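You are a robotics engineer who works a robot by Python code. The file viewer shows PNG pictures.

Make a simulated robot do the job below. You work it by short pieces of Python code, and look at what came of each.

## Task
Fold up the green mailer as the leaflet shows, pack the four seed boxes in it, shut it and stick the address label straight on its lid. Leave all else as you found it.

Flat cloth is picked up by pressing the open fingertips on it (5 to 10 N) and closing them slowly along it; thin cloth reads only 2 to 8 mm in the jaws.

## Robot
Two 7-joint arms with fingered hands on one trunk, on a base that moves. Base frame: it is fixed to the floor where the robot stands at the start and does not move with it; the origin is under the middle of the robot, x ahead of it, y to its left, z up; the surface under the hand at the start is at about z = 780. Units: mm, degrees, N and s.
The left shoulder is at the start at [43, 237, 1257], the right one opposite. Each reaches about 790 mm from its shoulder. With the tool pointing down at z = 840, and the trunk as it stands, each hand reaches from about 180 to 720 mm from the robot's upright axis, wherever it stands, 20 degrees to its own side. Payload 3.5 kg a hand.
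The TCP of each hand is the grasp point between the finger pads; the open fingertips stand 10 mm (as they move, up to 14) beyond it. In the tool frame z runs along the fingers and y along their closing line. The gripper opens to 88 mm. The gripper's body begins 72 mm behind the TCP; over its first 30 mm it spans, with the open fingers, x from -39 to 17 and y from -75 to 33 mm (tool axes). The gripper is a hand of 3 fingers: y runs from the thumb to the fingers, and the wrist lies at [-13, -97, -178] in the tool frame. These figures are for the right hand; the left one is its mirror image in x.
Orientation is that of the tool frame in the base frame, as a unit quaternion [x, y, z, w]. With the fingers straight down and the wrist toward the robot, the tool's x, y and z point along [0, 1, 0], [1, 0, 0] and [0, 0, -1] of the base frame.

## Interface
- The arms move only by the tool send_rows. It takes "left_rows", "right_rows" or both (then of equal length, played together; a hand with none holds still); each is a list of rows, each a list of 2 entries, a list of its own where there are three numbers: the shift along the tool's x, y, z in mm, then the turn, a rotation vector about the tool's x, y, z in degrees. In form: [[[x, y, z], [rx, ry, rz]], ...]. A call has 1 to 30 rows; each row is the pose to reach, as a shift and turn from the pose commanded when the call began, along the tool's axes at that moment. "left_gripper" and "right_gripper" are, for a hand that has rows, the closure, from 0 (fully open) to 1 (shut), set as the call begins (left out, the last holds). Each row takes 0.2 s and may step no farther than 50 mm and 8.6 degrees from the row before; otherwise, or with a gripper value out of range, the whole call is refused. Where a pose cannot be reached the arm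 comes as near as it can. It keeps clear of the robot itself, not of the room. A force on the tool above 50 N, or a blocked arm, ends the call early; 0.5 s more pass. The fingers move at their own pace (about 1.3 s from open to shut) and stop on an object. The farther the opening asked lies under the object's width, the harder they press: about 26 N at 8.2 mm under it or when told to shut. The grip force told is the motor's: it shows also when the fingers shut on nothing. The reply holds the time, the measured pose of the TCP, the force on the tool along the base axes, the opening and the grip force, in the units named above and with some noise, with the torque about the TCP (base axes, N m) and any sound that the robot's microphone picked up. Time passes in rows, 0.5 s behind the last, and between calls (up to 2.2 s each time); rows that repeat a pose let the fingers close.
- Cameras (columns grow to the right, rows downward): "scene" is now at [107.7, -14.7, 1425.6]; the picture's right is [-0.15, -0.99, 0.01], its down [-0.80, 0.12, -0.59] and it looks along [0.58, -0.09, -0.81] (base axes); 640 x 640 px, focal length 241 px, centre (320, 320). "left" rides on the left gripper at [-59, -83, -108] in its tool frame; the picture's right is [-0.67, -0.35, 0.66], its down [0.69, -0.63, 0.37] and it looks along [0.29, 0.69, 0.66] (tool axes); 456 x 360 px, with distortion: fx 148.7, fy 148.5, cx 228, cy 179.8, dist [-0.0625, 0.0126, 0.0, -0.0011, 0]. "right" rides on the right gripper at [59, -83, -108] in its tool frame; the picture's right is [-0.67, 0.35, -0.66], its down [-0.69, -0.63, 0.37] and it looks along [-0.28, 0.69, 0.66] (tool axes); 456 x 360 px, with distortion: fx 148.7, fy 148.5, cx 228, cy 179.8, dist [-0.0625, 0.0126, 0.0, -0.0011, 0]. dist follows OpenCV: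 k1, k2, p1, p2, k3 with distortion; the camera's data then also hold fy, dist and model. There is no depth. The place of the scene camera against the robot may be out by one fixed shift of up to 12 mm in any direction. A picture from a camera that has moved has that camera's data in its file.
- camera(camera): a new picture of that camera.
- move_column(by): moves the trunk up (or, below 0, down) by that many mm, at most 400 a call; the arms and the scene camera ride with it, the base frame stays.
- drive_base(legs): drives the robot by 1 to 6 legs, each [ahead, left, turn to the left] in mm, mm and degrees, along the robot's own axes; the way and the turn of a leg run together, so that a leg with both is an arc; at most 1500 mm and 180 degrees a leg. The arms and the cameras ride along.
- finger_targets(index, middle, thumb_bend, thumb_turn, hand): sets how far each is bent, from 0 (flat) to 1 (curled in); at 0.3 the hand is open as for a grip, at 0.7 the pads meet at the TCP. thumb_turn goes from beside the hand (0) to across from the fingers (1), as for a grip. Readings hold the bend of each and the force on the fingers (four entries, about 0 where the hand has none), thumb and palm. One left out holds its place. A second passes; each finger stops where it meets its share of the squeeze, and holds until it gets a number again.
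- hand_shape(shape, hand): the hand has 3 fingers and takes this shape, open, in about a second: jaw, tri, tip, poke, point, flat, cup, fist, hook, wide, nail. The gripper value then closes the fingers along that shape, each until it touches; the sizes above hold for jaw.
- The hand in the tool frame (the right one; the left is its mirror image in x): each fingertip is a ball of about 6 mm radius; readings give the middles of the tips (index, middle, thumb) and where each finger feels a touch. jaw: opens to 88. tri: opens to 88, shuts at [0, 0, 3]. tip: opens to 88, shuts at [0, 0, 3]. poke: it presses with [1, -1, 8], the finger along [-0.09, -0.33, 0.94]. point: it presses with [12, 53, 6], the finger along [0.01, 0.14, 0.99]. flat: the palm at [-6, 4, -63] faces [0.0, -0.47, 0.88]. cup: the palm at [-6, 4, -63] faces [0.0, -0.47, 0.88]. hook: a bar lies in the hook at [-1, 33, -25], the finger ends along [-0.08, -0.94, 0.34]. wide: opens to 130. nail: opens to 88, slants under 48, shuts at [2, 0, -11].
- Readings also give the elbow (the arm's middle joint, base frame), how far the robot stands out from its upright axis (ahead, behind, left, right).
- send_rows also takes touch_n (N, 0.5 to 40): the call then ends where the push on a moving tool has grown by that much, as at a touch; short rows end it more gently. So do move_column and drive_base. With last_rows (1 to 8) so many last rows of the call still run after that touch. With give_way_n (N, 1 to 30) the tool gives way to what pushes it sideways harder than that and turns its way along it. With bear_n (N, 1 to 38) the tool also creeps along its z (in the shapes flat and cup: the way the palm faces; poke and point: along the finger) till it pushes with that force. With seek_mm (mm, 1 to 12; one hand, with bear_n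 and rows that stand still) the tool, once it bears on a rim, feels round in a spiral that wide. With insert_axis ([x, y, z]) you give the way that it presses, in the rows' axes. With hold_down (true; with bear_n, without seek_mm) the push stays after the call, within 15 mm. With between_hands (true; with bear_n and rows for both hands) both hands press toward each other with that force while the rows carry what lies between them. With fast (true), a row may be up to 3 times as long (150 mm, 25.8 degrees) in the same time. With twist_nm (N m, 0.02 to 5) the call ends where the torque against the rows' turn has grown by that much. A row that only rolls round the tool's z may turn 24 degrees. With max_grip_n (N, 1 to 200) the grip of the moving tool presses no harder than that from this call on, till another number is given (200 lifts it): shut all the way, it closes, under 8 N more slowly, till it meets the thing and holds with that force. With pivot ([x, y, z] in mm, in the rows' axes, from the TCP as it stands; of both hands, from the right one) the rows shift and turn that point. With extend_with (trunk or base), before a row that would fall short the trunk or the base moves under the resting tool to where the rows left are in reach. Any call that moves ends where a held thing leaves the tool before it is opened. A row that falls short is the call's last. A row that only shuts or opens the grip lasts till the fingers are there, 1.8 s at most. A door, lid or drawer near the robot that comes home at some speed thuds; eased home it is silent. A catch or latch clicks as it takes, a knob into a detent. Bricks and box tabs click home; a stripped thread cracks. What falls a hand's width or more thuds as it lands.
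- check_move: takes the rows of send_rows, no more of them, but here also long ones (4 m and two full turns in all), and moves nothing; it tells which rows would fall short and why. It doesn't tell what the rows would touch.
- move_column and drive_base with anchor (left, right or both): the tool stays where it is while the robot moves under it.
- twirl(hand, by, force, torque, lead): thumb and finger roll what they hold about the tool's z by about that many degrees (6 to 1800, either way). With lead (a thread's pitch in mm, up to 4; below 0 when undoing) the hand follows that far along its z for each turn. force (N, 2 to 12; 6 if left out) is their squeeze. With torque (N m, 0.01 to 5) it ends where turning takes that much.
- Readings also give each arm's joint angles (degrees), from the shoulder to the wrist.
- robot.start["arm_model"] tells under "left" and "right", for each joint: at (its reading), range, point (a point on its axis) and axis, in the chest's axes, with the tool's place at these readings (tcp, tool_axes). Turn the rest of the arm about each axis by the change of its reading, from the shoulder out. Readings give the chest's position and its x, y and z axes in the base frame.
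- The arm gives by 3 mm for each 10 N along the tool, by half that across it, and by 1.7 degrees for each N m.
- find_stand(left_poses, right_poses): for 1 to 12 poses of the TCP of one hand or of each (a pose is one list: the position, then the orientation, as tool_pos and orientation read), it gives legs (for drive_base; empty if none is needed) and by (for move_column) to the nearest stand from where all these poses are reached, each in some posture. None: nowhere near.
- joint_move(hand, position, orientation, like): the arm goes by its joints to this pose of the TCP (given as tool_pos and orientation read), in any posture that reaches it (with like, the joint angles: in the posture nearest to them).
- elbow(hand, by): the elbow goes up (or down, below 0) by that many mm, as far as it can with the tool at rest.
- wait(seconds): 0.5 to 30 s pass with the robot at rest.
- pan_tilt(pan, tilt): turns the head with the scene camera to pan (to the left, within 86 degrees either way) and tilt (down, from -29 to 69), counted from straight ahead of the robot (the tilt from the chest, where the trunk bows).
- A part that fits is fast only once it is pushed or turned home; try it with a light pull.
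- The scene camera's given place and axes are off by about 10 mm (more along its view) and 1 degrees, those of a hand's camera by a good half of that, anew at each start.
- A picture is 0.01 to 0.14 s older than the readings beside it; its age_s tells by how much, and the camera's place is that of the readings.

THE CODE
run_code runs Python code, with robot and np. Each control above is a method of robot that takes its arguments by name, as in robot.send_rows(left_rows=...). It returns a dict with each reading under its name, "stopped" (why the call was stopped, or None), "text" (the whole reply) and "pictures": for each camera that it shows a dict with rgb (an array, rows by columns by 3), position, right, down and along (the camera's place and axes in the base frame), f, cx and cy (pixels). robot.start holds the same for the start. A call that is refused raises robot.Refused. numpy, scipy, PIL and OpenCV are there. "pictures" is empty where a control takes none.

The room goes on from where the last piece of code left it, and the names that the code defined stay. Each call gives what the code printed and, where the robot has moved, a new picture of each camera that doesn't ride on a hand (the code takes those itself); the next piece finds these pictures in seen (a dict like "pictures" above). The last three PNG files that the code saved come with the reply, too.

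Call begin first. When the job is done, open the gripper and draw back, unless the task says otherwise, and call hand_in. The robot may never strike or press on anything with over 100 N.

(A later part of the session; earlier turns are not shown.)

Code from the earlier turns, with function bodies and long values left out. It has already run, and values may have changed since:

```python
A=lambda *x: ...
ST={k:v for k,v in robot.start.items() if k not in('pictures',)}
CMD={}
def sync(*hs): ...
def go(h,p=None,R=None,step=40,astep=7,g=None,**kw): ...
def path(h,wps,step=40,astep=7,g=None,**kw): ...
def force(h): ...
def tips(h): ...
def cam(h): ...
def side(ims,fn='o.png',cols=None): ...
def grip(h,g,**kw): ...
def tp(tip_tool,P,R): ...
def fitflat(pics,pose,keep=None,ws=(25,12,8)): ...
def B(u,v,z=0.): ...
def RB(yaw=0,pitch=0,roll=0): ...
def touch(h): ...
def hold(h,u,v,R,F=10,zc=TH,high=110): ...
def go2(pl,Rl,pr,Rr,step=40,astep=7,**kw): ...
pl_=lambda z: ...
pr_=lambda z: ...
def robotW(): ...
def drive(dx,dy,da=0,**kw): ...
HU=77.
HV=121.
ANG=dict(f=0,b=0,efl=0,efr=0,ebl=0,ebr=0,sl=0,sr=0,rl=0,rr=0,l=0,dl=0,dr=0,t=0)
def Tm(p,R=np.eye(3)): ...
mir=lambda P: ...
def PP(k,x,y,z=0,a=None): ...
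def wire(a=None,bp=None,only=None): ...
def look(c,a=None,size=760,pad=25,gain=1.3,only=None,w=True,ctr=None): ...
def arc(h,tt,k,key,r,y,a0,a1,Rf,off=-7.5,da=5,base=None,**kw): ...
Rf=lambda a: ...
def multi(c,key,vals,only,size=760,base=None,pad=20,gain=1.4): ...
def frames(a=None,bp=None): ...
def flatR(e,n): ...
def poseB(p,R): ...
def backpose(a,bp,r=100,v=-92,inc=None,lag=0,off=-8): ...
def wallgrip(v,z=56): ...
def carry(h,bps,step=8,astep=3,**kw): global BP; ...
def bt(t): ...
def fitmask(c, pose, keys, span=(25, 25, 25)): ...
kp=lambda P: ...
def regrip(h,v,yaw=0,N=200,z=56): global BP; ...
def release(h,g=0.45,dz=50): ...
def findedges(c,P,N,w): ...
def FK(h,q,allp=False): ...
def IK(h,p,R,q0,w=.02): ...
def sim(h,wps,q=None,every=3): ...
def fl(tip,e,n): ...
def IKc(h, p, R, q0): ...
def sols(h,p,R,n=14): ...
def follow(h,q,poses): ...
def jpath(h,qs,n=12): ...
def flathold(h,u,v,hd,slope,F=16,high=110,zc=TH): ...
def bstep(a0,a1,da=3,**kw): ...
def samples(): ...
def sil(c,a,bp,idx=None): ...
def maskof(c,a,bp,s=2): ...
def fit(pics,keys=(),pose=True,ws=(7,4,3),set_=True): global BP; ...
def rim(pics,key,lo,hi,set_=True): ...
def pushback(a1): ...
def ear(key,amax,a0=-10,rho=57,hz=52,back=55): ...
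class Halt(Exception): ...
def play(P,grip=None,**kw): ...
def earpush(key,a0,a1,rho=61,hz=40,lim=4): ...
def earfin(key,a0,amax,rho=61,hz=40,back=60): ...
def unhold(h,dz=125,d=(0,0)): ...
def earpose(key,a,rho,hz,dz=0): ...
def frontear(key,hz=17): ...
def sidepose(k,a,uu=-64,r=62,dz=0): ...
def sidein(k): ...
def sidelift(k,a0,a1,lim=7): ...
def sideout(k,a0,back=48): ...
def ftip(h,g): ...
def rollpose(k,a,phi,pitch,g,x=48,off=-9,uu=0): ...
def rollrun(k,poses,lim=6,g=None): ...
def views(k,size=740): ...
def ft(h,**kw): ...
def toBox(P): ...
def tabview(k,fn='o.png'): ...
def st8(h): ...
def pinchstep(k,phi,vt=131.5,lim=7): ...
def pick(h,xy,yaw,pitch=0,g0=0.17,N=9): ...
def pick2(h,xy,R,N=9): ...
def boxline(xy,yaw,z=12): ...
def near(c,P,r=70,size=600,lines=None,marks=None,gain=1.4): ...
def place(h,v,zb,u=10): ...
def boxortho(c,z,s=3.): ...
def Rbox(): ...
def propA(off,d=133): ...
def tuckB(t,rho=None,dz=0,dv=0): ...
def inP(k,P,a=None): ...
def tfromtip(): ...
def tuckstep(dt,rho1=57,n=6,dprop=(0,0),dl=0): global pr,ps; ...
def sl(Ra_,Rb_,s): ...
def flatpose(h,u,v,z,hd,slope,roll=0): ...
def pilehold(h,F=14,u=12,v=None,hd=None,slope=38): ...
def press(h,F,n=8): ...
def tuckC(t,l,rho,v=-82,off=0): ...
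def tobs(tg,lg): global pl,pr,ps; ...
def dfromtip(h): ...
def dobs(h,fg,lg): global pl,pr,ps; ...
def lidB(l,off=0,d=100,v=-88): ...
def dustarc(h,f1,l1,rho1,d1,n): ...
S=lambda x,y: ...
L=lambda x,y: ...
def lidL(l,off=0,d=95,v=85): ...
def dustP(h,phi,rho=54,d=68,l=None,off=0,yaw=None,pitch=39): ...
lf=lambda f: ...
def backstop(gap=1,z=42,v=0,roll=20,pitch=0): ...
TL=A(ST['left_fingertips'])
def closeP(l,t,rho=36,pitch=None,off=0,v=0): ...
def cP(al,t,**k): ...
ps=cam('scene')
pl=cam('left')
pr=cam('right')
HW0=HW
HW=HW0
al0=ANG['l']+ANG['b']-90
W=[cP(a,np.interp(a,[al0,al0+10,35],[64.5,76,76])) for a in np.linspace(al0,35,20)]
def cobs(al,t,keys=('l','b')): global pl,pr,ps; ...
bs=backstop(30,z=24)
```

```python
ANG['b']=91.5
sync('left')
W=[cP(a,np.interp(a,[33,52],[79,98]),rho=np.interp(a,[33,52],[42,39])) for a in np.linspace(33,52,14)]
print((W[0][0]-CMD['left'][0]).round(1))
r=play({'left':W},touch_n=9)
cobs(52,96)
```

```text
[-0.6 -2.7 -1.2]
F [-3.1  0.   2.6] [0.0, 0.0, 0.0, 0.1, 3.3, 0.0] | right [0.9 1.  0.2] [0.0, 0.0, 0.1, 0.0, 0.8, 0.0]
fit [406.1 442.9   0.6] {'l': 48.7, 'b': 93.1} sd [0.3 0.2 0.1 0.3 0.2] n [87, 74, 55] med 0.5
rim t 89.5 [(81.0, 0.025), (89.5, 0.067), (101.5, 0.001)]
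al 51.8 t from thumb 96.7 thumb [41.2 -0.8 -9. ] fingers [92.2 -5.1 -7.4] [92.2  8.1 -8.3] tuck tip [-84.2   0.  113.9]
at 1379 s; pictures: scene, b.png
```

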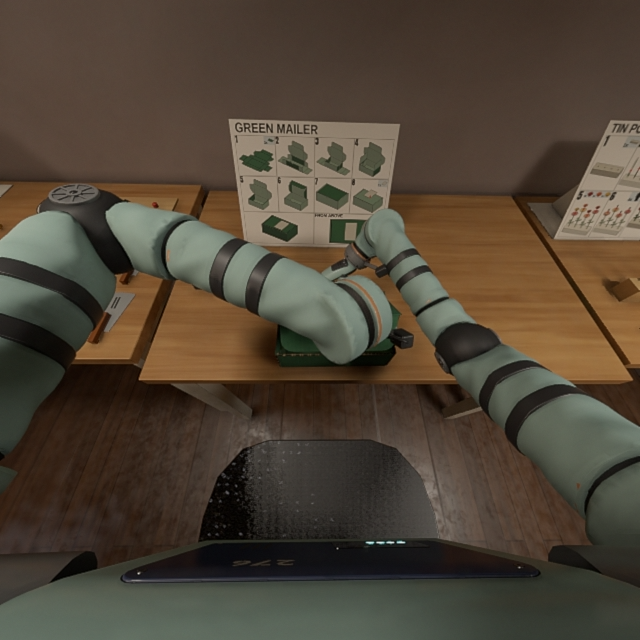

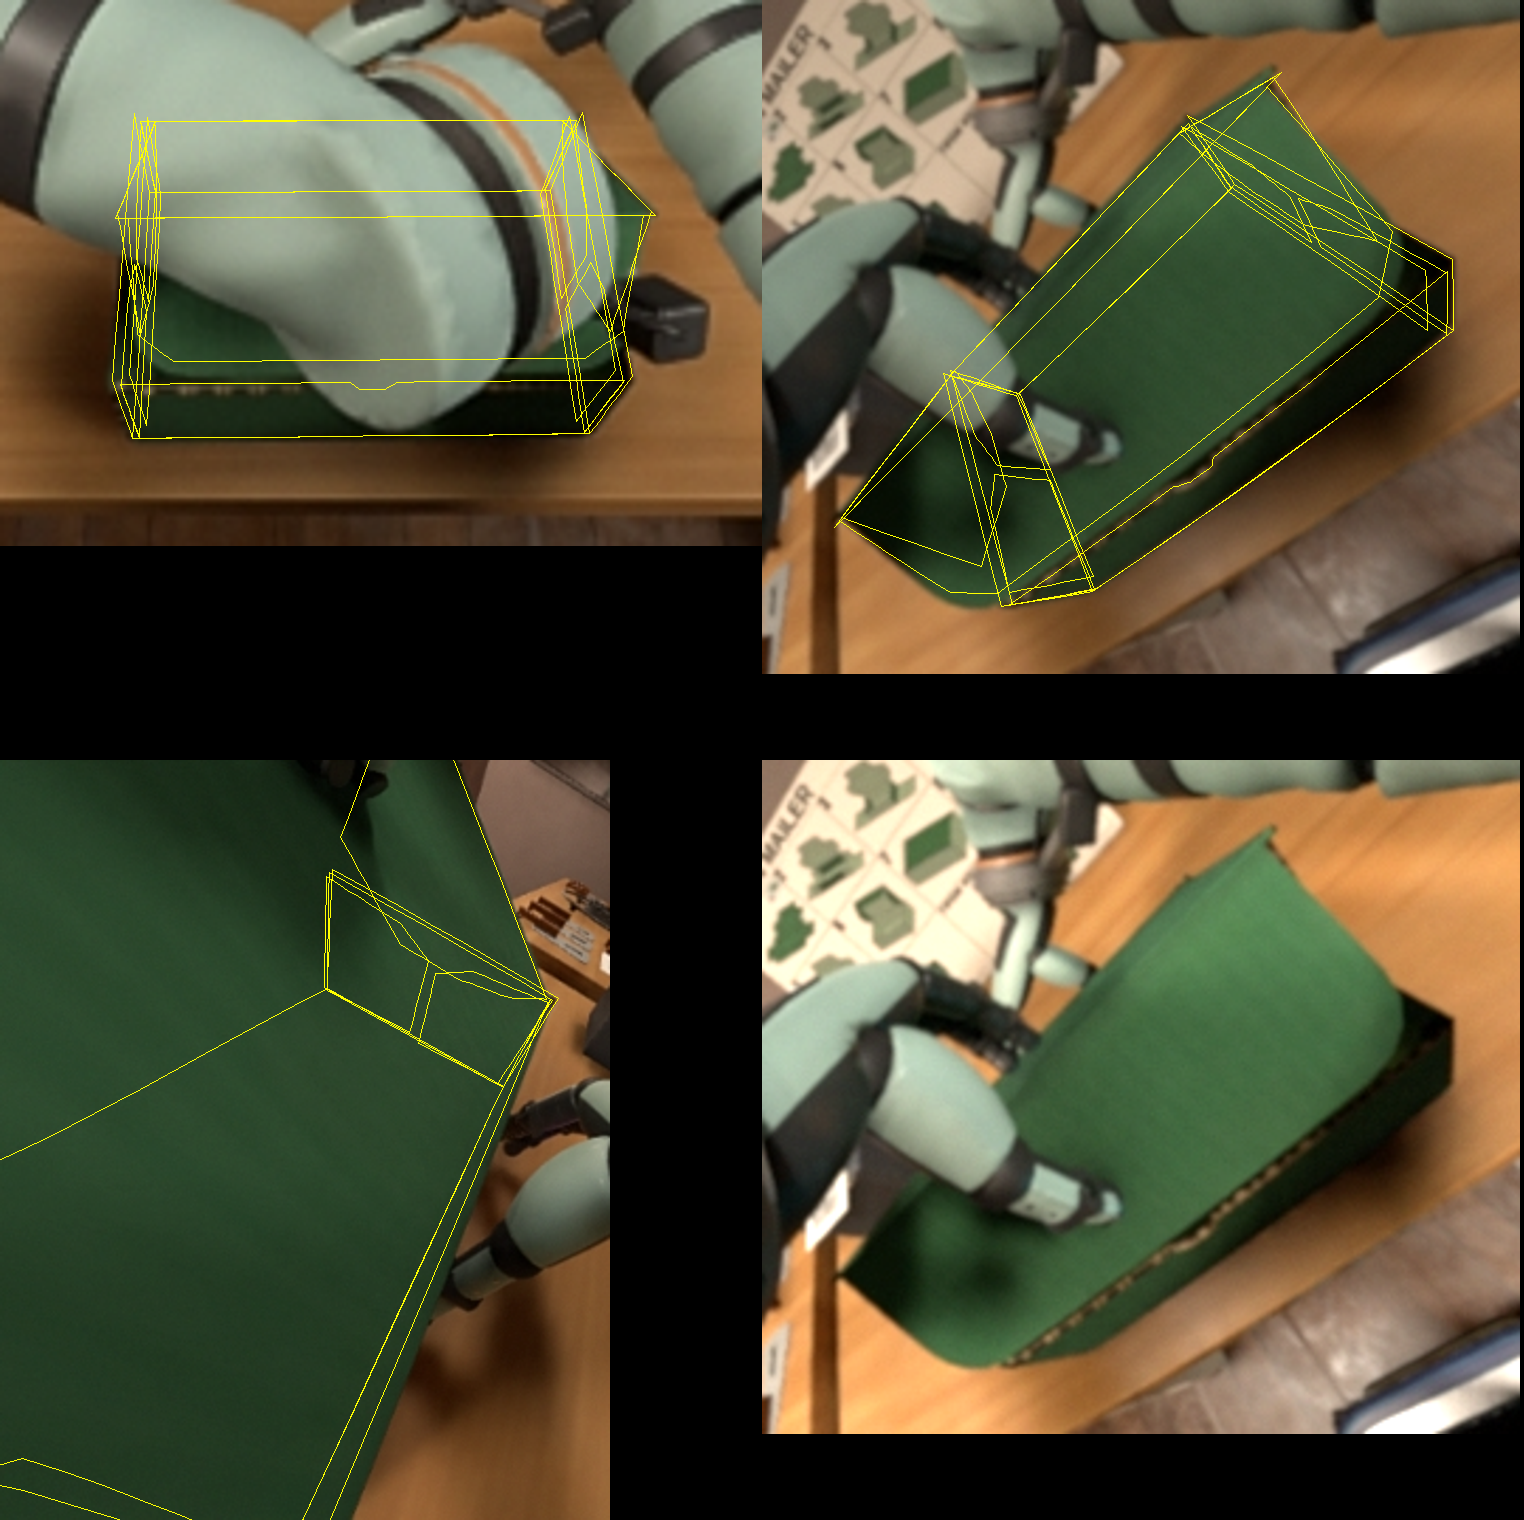

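```python
ANG['t']=92
fit([ps,pl,pr],['l','b','t'],ws=(5,3))
print('thumb',inP('t',tips('left')[2]).round(1),'tip',toBox(PP('t',70,0,-3)).round(1),'hinge',toBox(PP('l',0,0,0)).round(1),'front top inner',toBox(PP('f',76.5,50,0)).round(1))
def tl(t): return [PP('t',70,y,-3,{'t':t}) for y in(-88,88)]
Ls=[tl(t) for t in(86,92,98)]
side([near(pl,PP('t',65,60,-3),45,750,Ls,gain=1.9),near(pl,PP('t',65,-70,-3),45,750,Ls,gain=1.9),near(ps,PP('t',65,80,-3),22,750,Ls,gain=1.9),near(ps,PP('t',65,-80,-3),22,750,Ls,gain=1.9)],'b.png',2)
```

```text
fit [406.1 443.    0.6] {'l': 48.7, 'b': 93.1, 't': 95.0} sd [0.3 0.2 0.1 0.3 0.2 0.7] n [84, 72, 55] med 0.47
thumb [41.4 -0.9 -7.8] tip [-85.8   0.  115.1] hinge [72.9  0.  79.4] front top inner [-78.3 -50.   79.5]
at 1379 s; pictures: b.png
```

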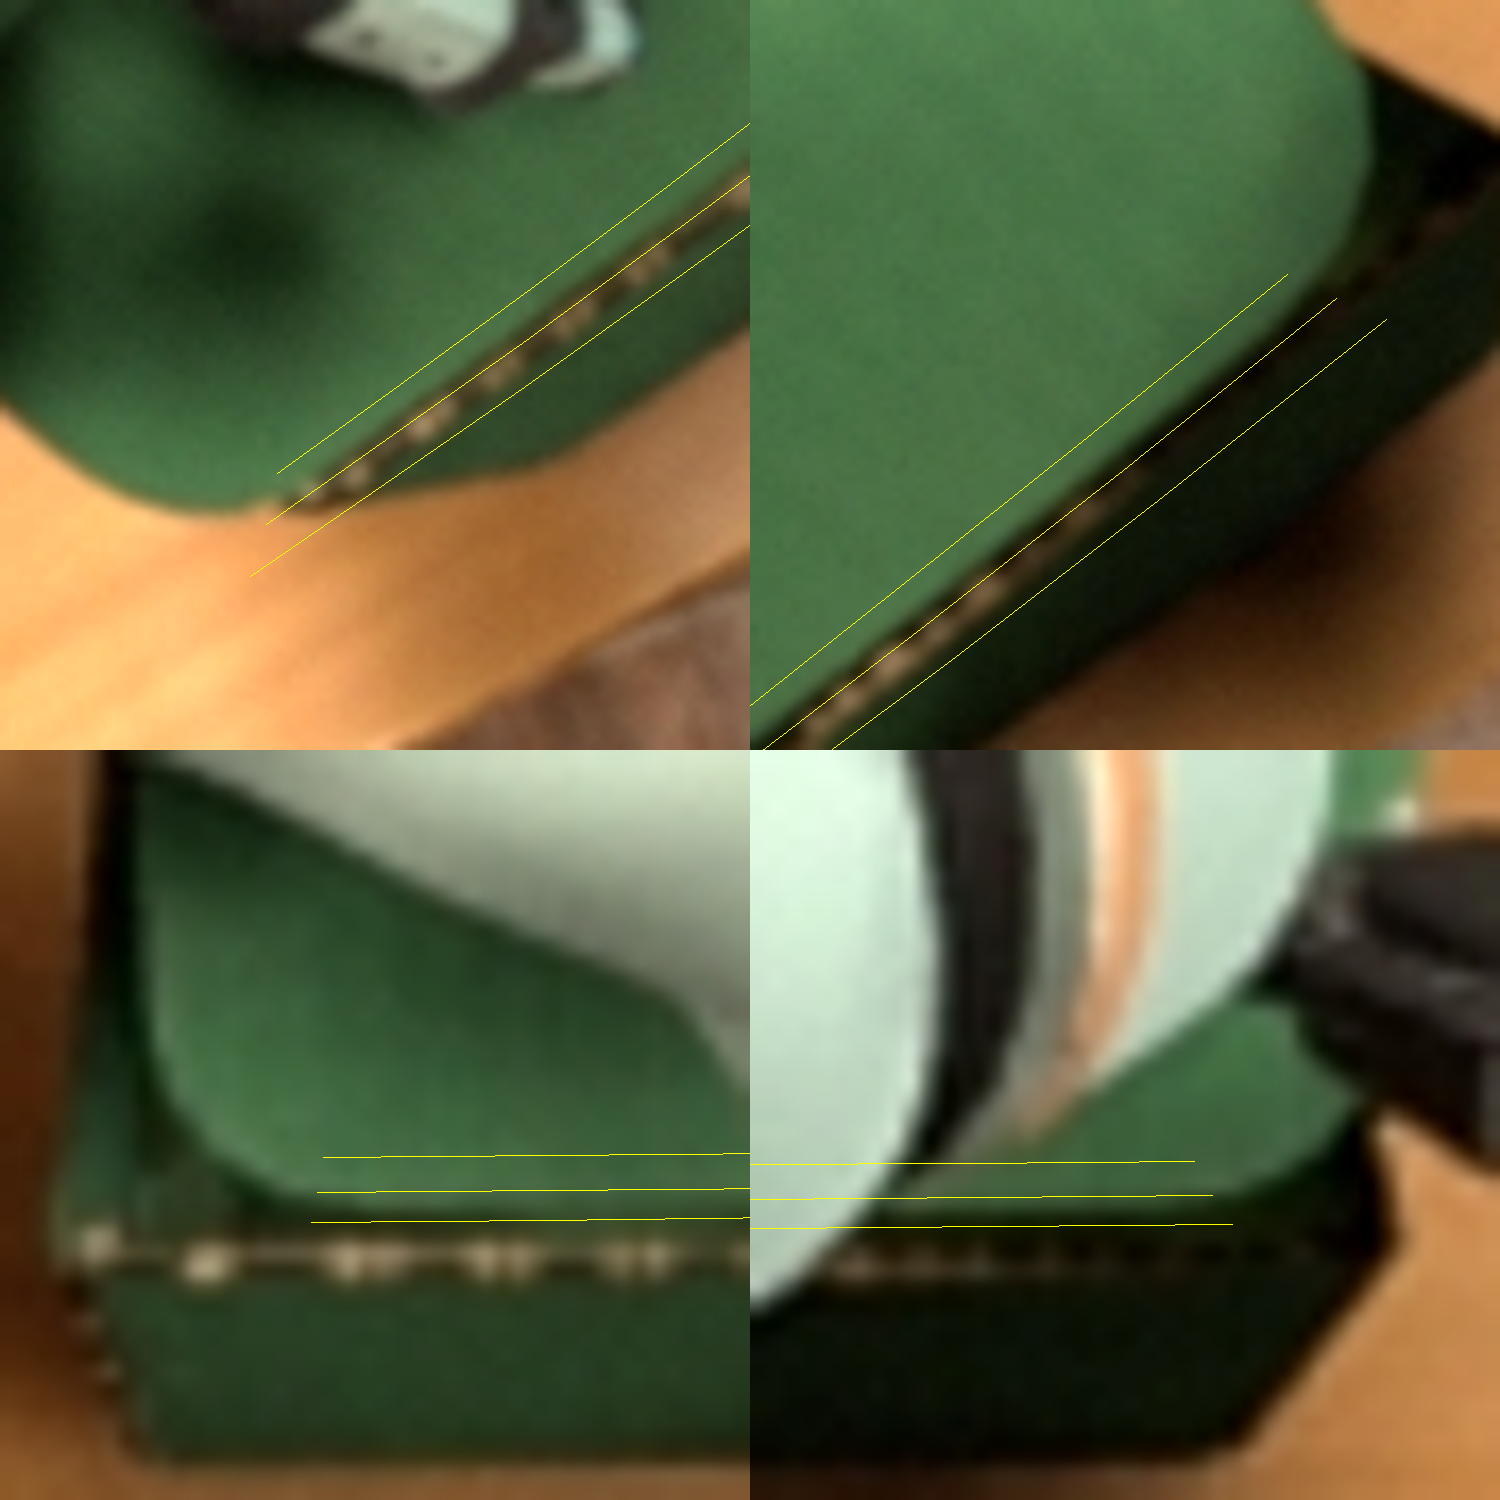

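```python
ANG['b']=93
sync('left')
q=inP('t',tips('left')[2],{'t':97}); print(q)
W=[cP(a,np.interp(a,[52,60],[97,110]),rho=np.interp(a,[52,60],[41,39]),v=-.8) for a in np.linspace(52,60,9)]
off=CMD['left'][0]-W[0][0]; print(off.round(1))
r=play({'left':[(p+off,R) for p,R in W[1:]]},touch_n=5)
cobs(60,106,('l','b','t'))
def tl(t): return [PP('t',70,y,-3,{'t':t}) for y in(-88,88)]
Ls=[tl(t) for t in(100,106,112)]+[[PP('f',76.5,y,0) for y in(-110,110)]]
side([near(pl,PP('t',65,60,-3),45,750,Ls,gain=1.9),near(pl,PP('t',65,-70,-3),45,750,Ls,gain=1.9),near(ps,PP('t',65,80,-3),22,750,Ls,gain=1.9),near(ps,PP('t',65,-80,-3),22,750,Ls,gain=1.9)],'c.png',2)
```

```text
[41.42169346 -0.90738647 -9.26454518]
[ 1.2  1.  -1.1]
F [-4.2 -0.6  2.5] [0.0, 0.0, 0.1, 0.1, 3.9, 0.0] | right [ 2.   0.1 -0.3] [0.7, 0.0, 0.1, 0.1, 1.8, 0.0]
fit [408.2 444.3   0.3] {'l': 56.1, 'b': 93.2, 't': 106.7} sd [0.4 0.3 0.1 0.3 0.3 1. ] n [81, 75, 51] med 0.51
rim t 97.0 [(94.0, 0.002), (97.0, 0.059), (120.5, 0.001)]
al 59.3 t from thumb 106.6 thumb [41.1 -2.2 -9. ] fingers [84.9 -6.2 -8.3] [85.   7.  -9.2] tuck tip [-76.2   0.   88.8]
at 1382 s; pictures: scene, b.png, c.png
```

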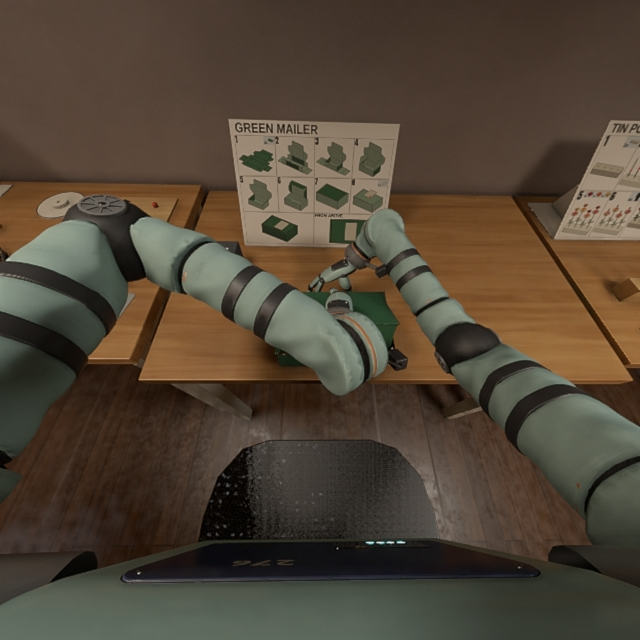

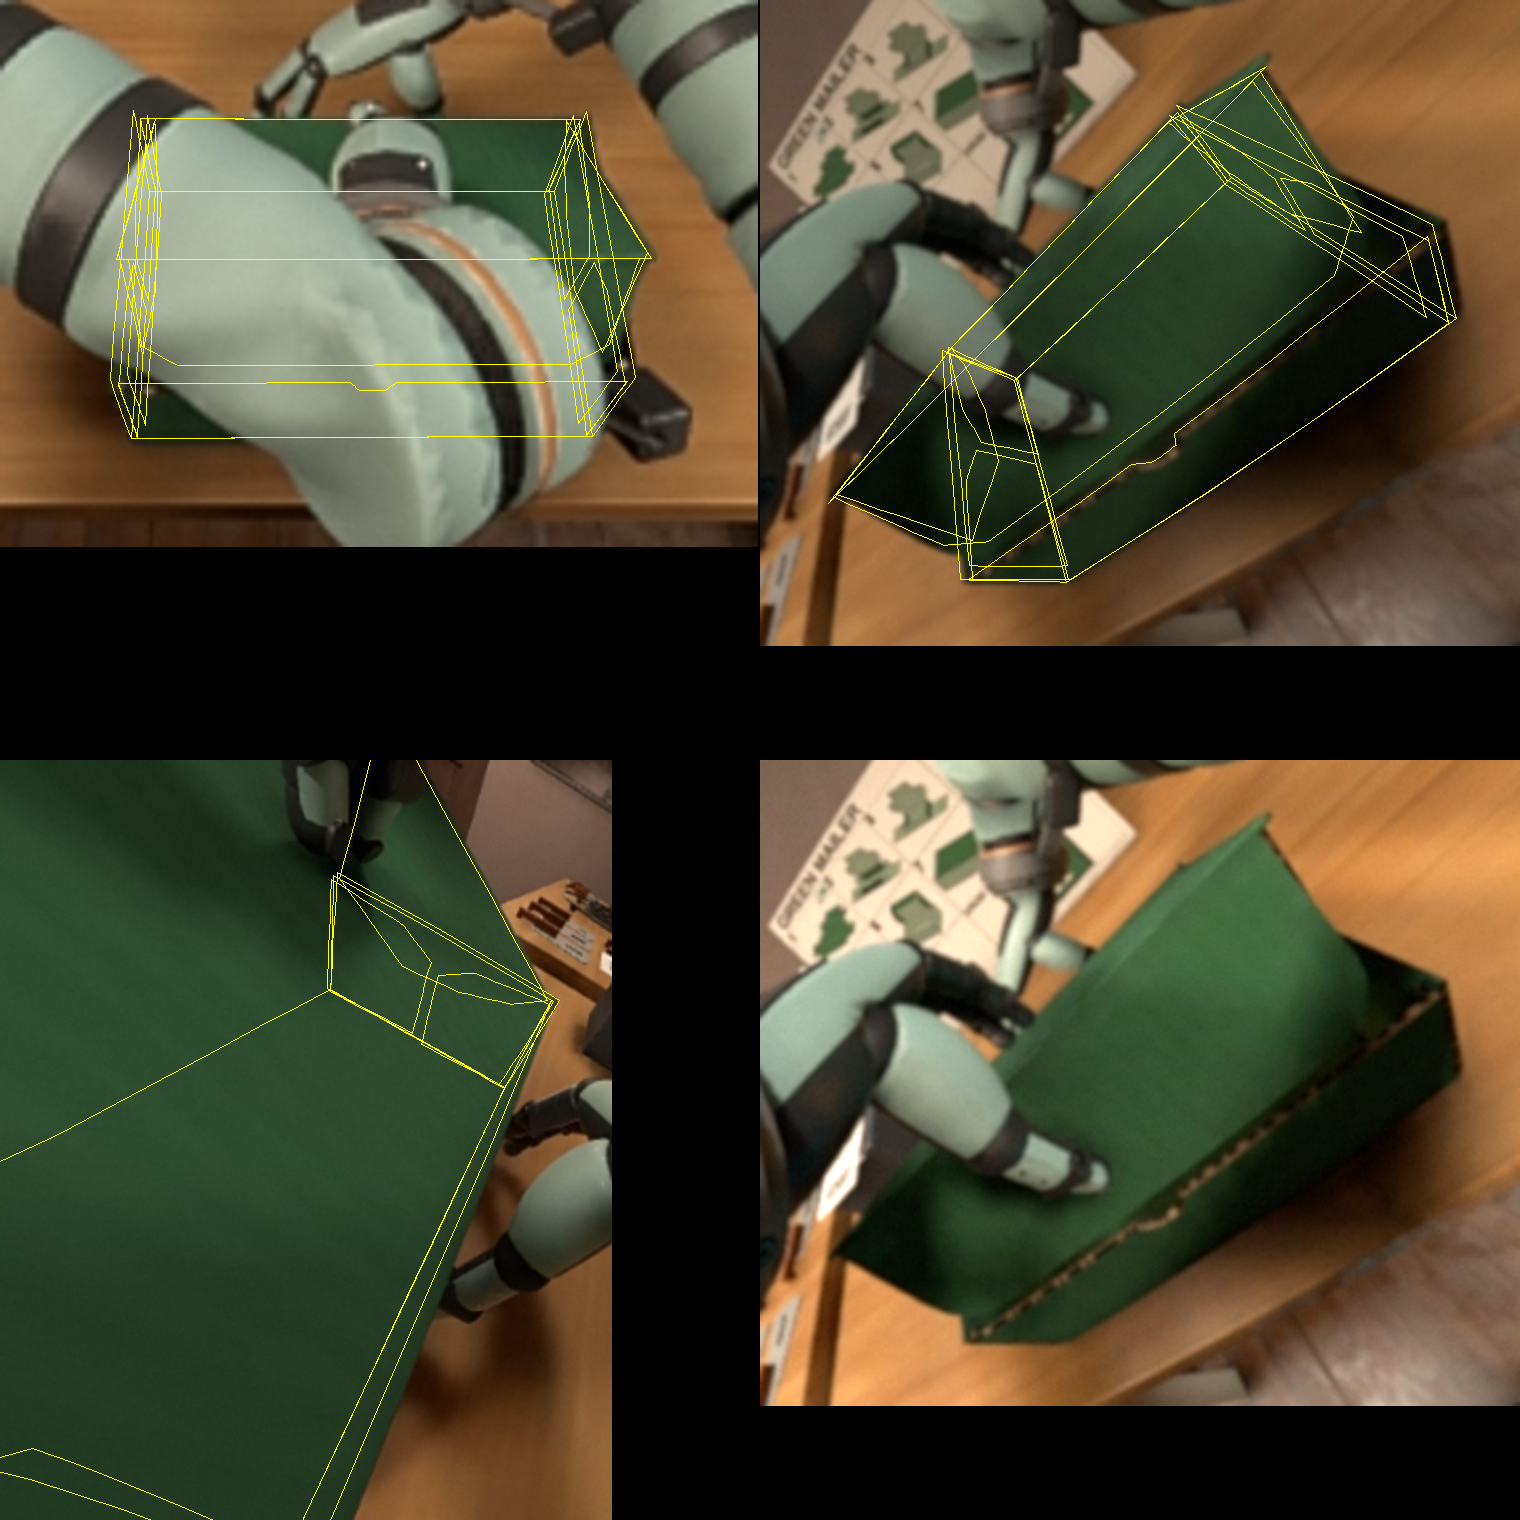

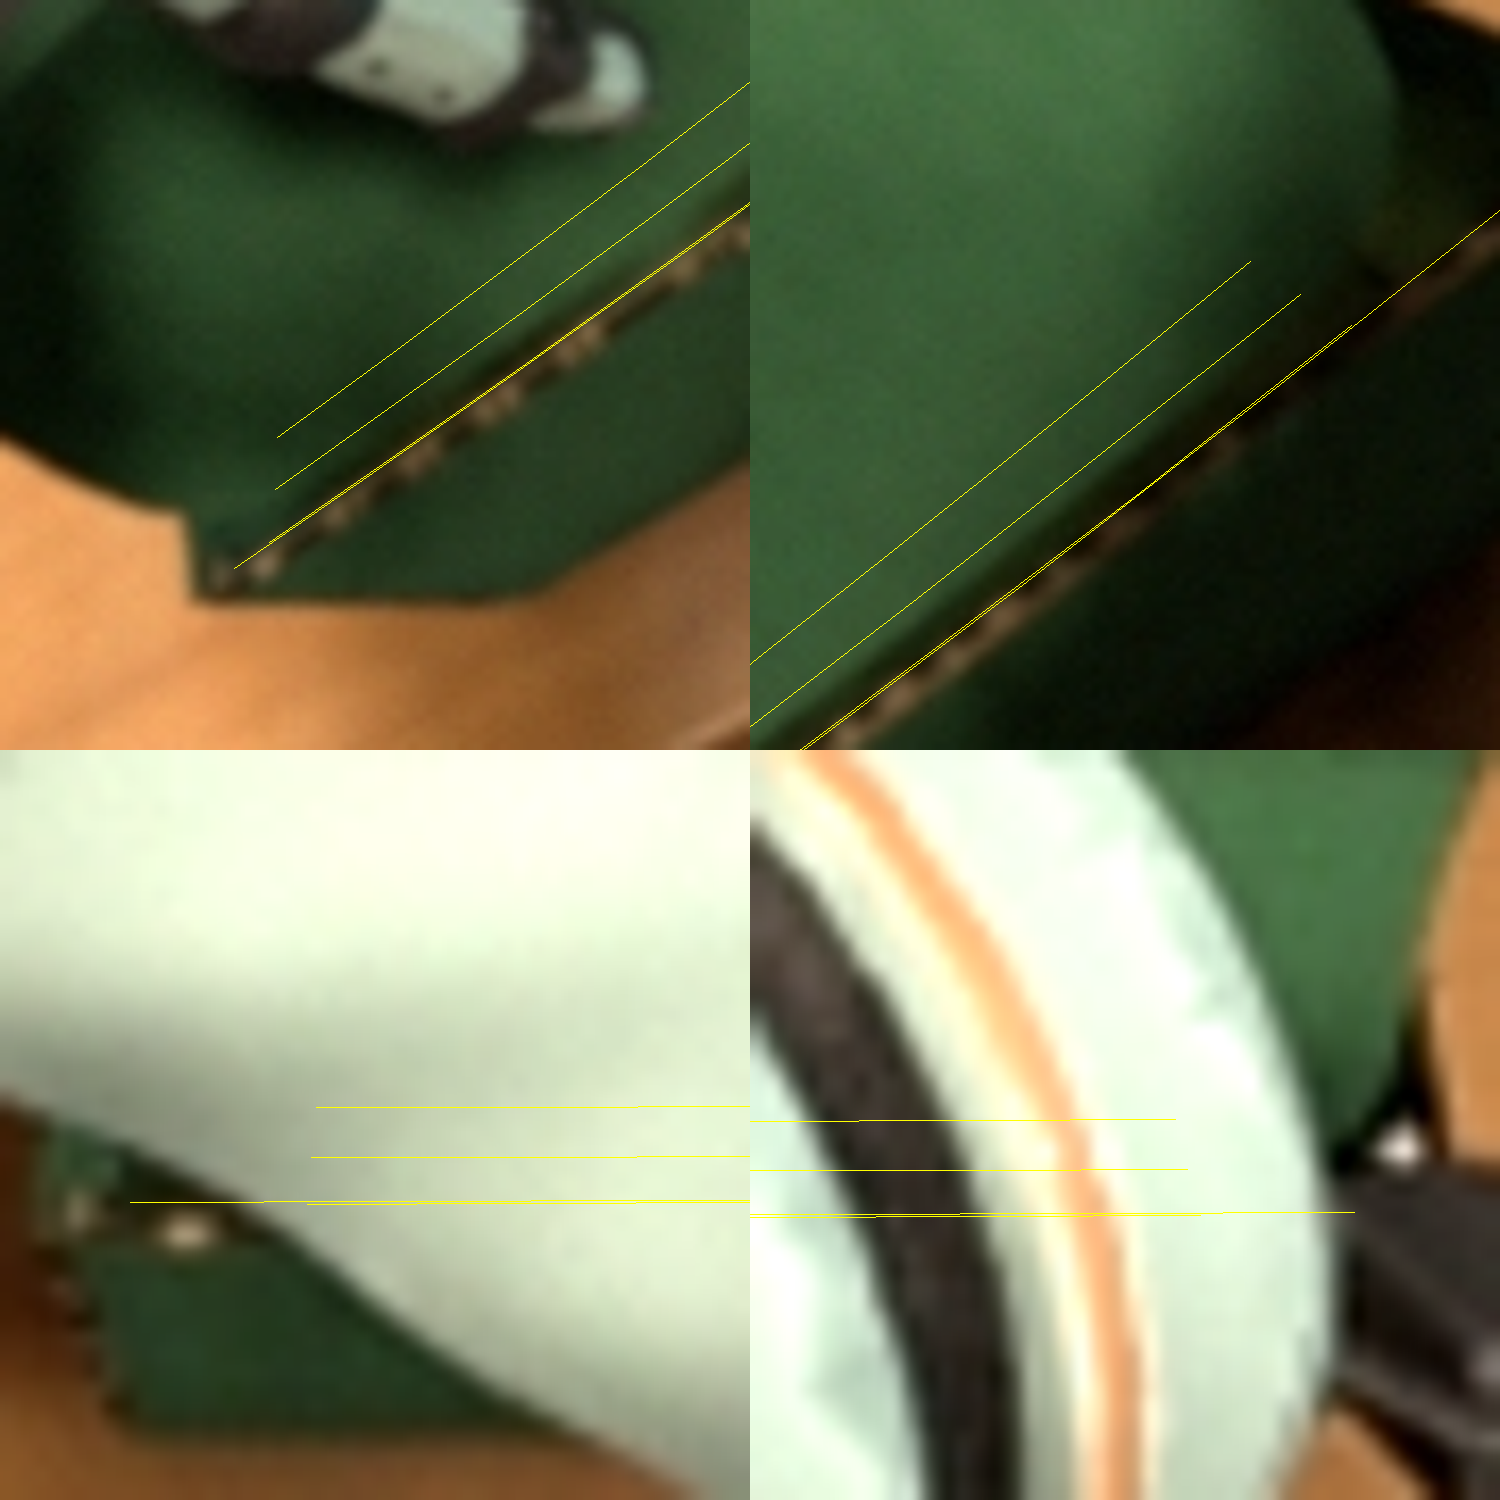

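```python
sync('left')
a0=59.3;t0=106.6
W=[cP(a,np.interp(a,[a0,a0+2,66],[t0,t0+3,t0+3]),rho=41,v=-2) for a in np.linspace(a0,66,9)]
off=CMD['left'][0]-W[0][0]; print(off.round(1))
r=play({'left':[(p+off,R) for p,R in W[1:]]},touch_n=3)
cobs(65.5,108,('l','b'))
Ls=[[PP('f',76.5,y,0) for y in(-110,110)]]
side([near(pl,PP('t',65,60,-3),45,750,None,gain=1.9),near(pl,PP('t',65,-70,-3),45,750,None,gain=1.9)],'c.png',2)
```

```text
[ 2.   0.9 -0.9]
F [-3.5  0.1  1.9] [0.0, 0.0, 0.0, 0.0, 3.4, 0.0] | right [ 3.4 -1.3  0.1] [0.2, 0.0, 0.0, 0.0, 3.3, 0.0]
fit [408.3 444.8   0.4] {'l': 62.9, 'b': 93.1} sd [0.3 0.3 0.1 0.3 0.3] n [93, 70, 49] med 0.59
rim t 107.0 [(103.5, 0.01), (107.5, 0.06), (96.5, 0.001)]
al 66.0 t from thumb 111.2 thumb [44.4 -1.1 -9. ] fingers [83.6 -5.6 -8. ] [83.7  7.6 -8.9] tuck tip [-70.6   0.   70.6]
at 1386 s; pictures: scene, b.png, c.png
```

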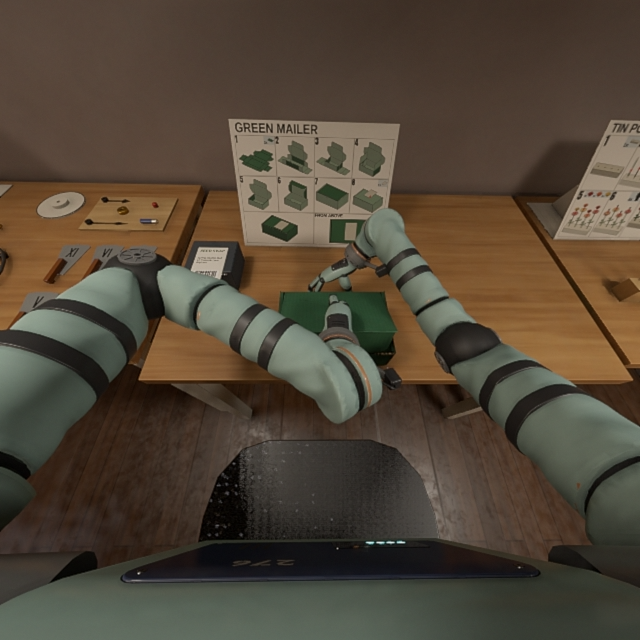

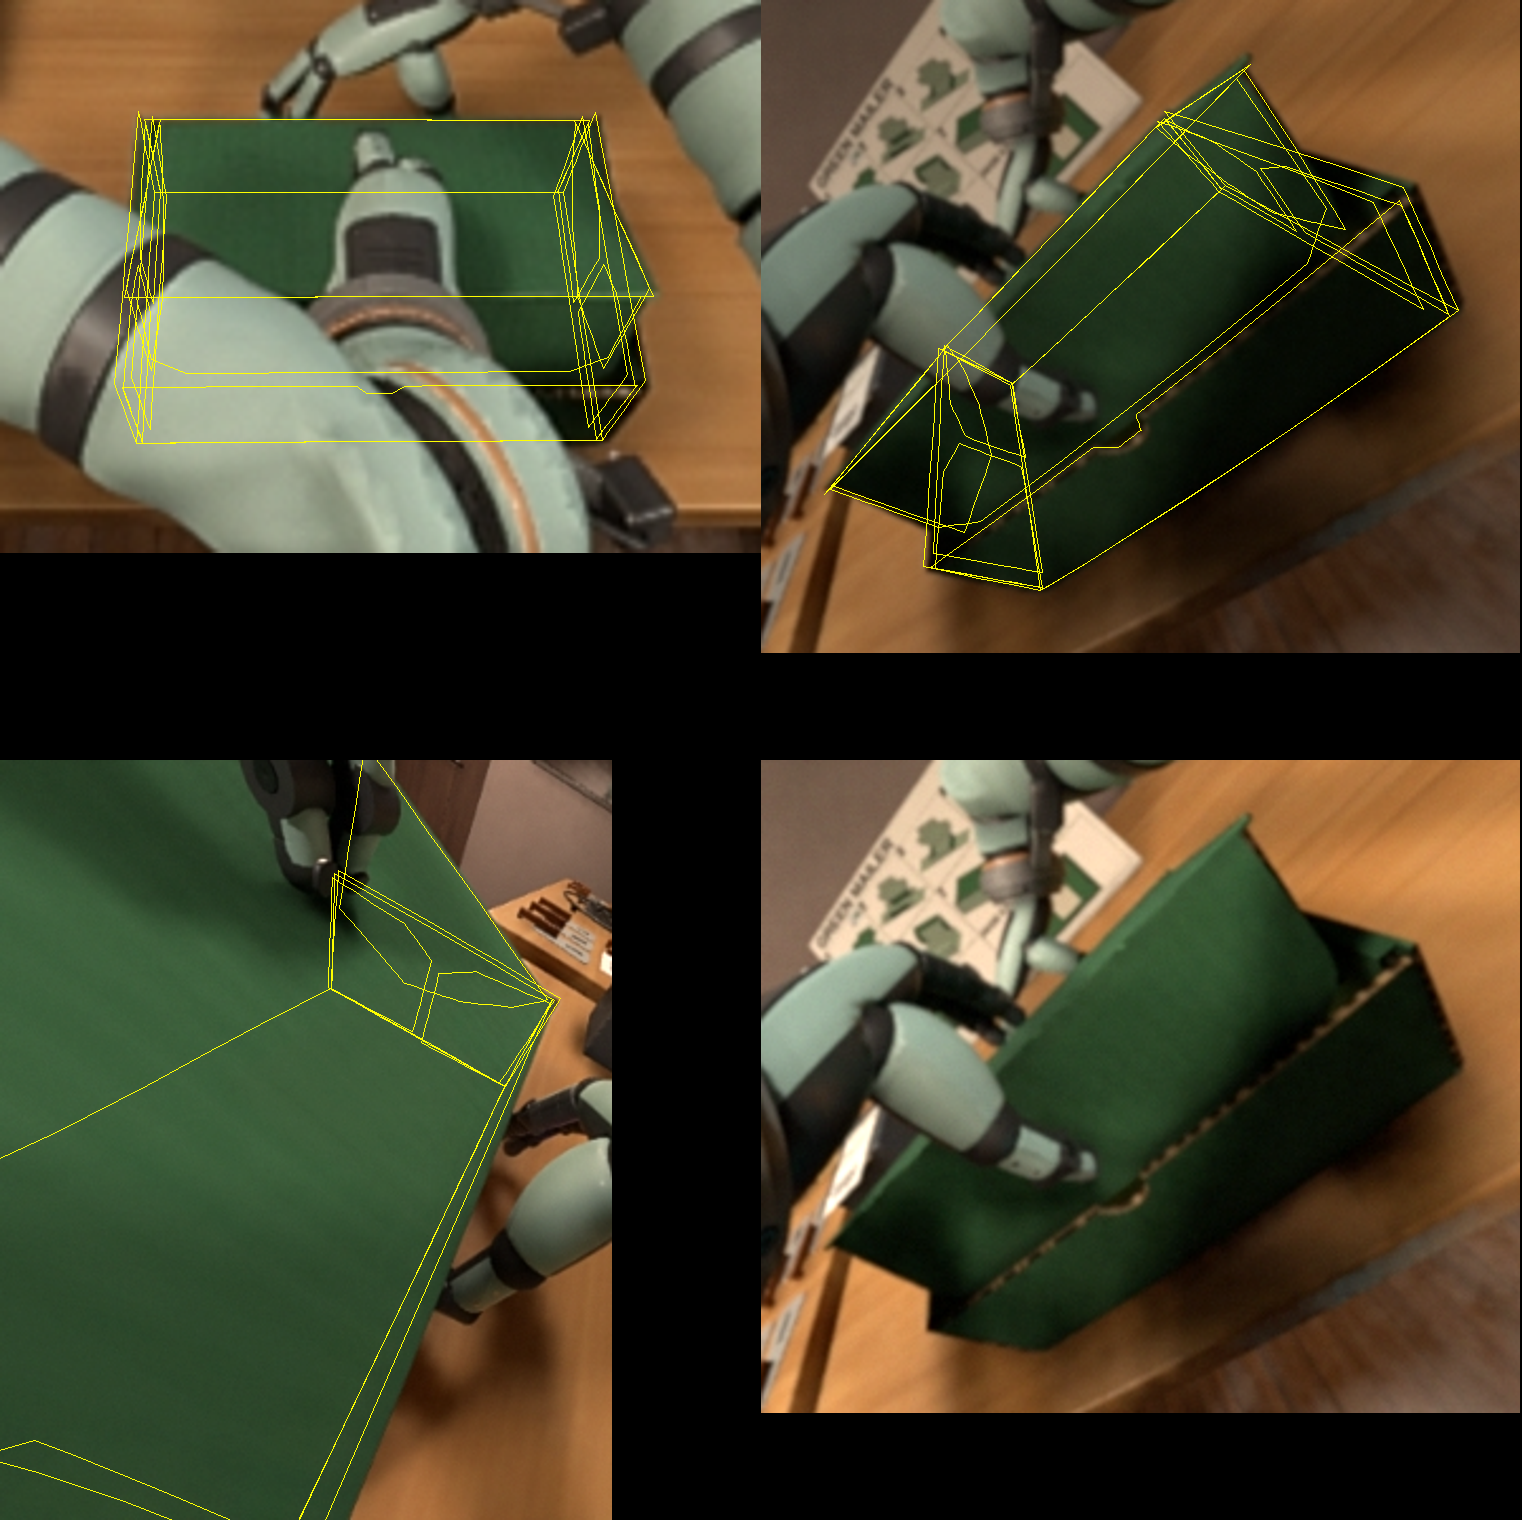

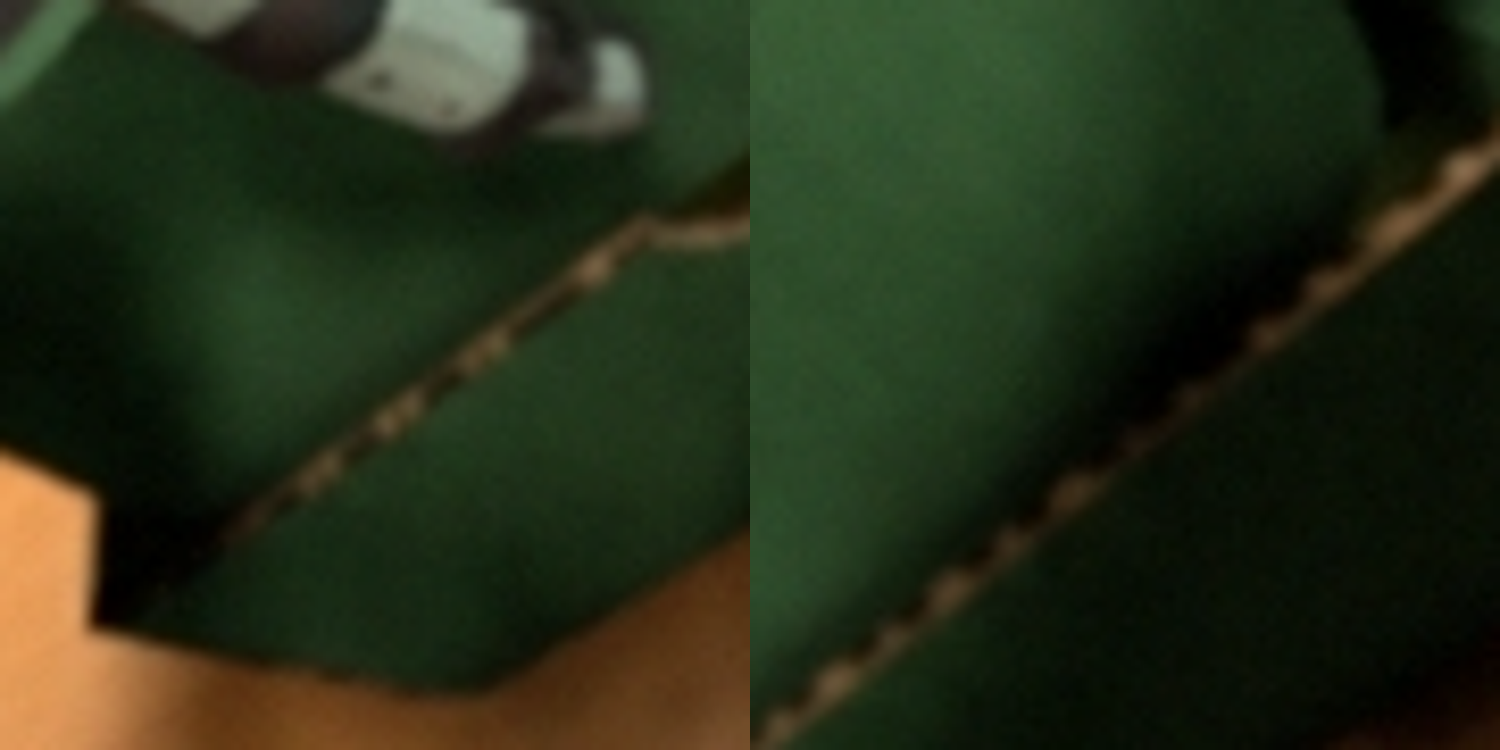

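```python
sync('left')
p0,R0=CMD['left']; TF=TL[:2].mean(0); q=inP('l',p0+R0@TF); print(q)
pit0=np.degrees(np.arcsin(R0[2,1])); print(pit0)
def lidP(al,d,pitch=0,n=q[2],v=q[1]): return tp(TF,PP('l',d,v,n,{'l':al+90-ANG['b']}),RB(0,pitch))
W=[lidP(a,np.interp(a,[66,73,90],[q[0],94,96]),np.interp(a,[66,73],[pit0,0])) for a in np.linspace(66,86,17)]
print((W[0][0]-p0).round(1))
r=play({'left':W[1:]},touch_n=9)
print('F',force('left').round(1),ST['left_finger forces'],'| right',force('right').round(1),ST['right_finger forces'])
ps=cam('scene'); pl=cam('left'); pr=cam('right')
ANG.update(l=84+90-ANG['b'],t=92); fit([ps,pl,pr],['l','b'],ws=(6,4,3))
print(inP('l',tips('left')[0]).round(1),toBox(tips('left')[0]).round(1),toBox(tips('left')[2]).round(1))
side([look(ps,w=False),look(pl),look(pr,w=False),look(pl,w=False,gain=1.8)],'b.png',2)
```

```text
[83.66792098  1.00800093 -8.44707527]
18.04943213259679
[0. 0. 0.]
F [ 1. -0.  2.] [0.0, 2.2, 0.0, 0.0, 0.0, 0.0] | right [ 0.1 -0.1  0.2] [0.0, 0.0, 0.0, 0.0, 0.0, 0.1]
fit [398.  445.3   0.7] {'l': 81.2, 'b': 94.3} sd [0.3 0.2 0.1 0.3 0.2] n [81, 86, 53] med 0.34
[82.  -7.2 -8.3] [-9.8 -7.2 94. ] [-87.9  -2.3  94.5]
at 1392 s; pictures: scene, b.png
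```

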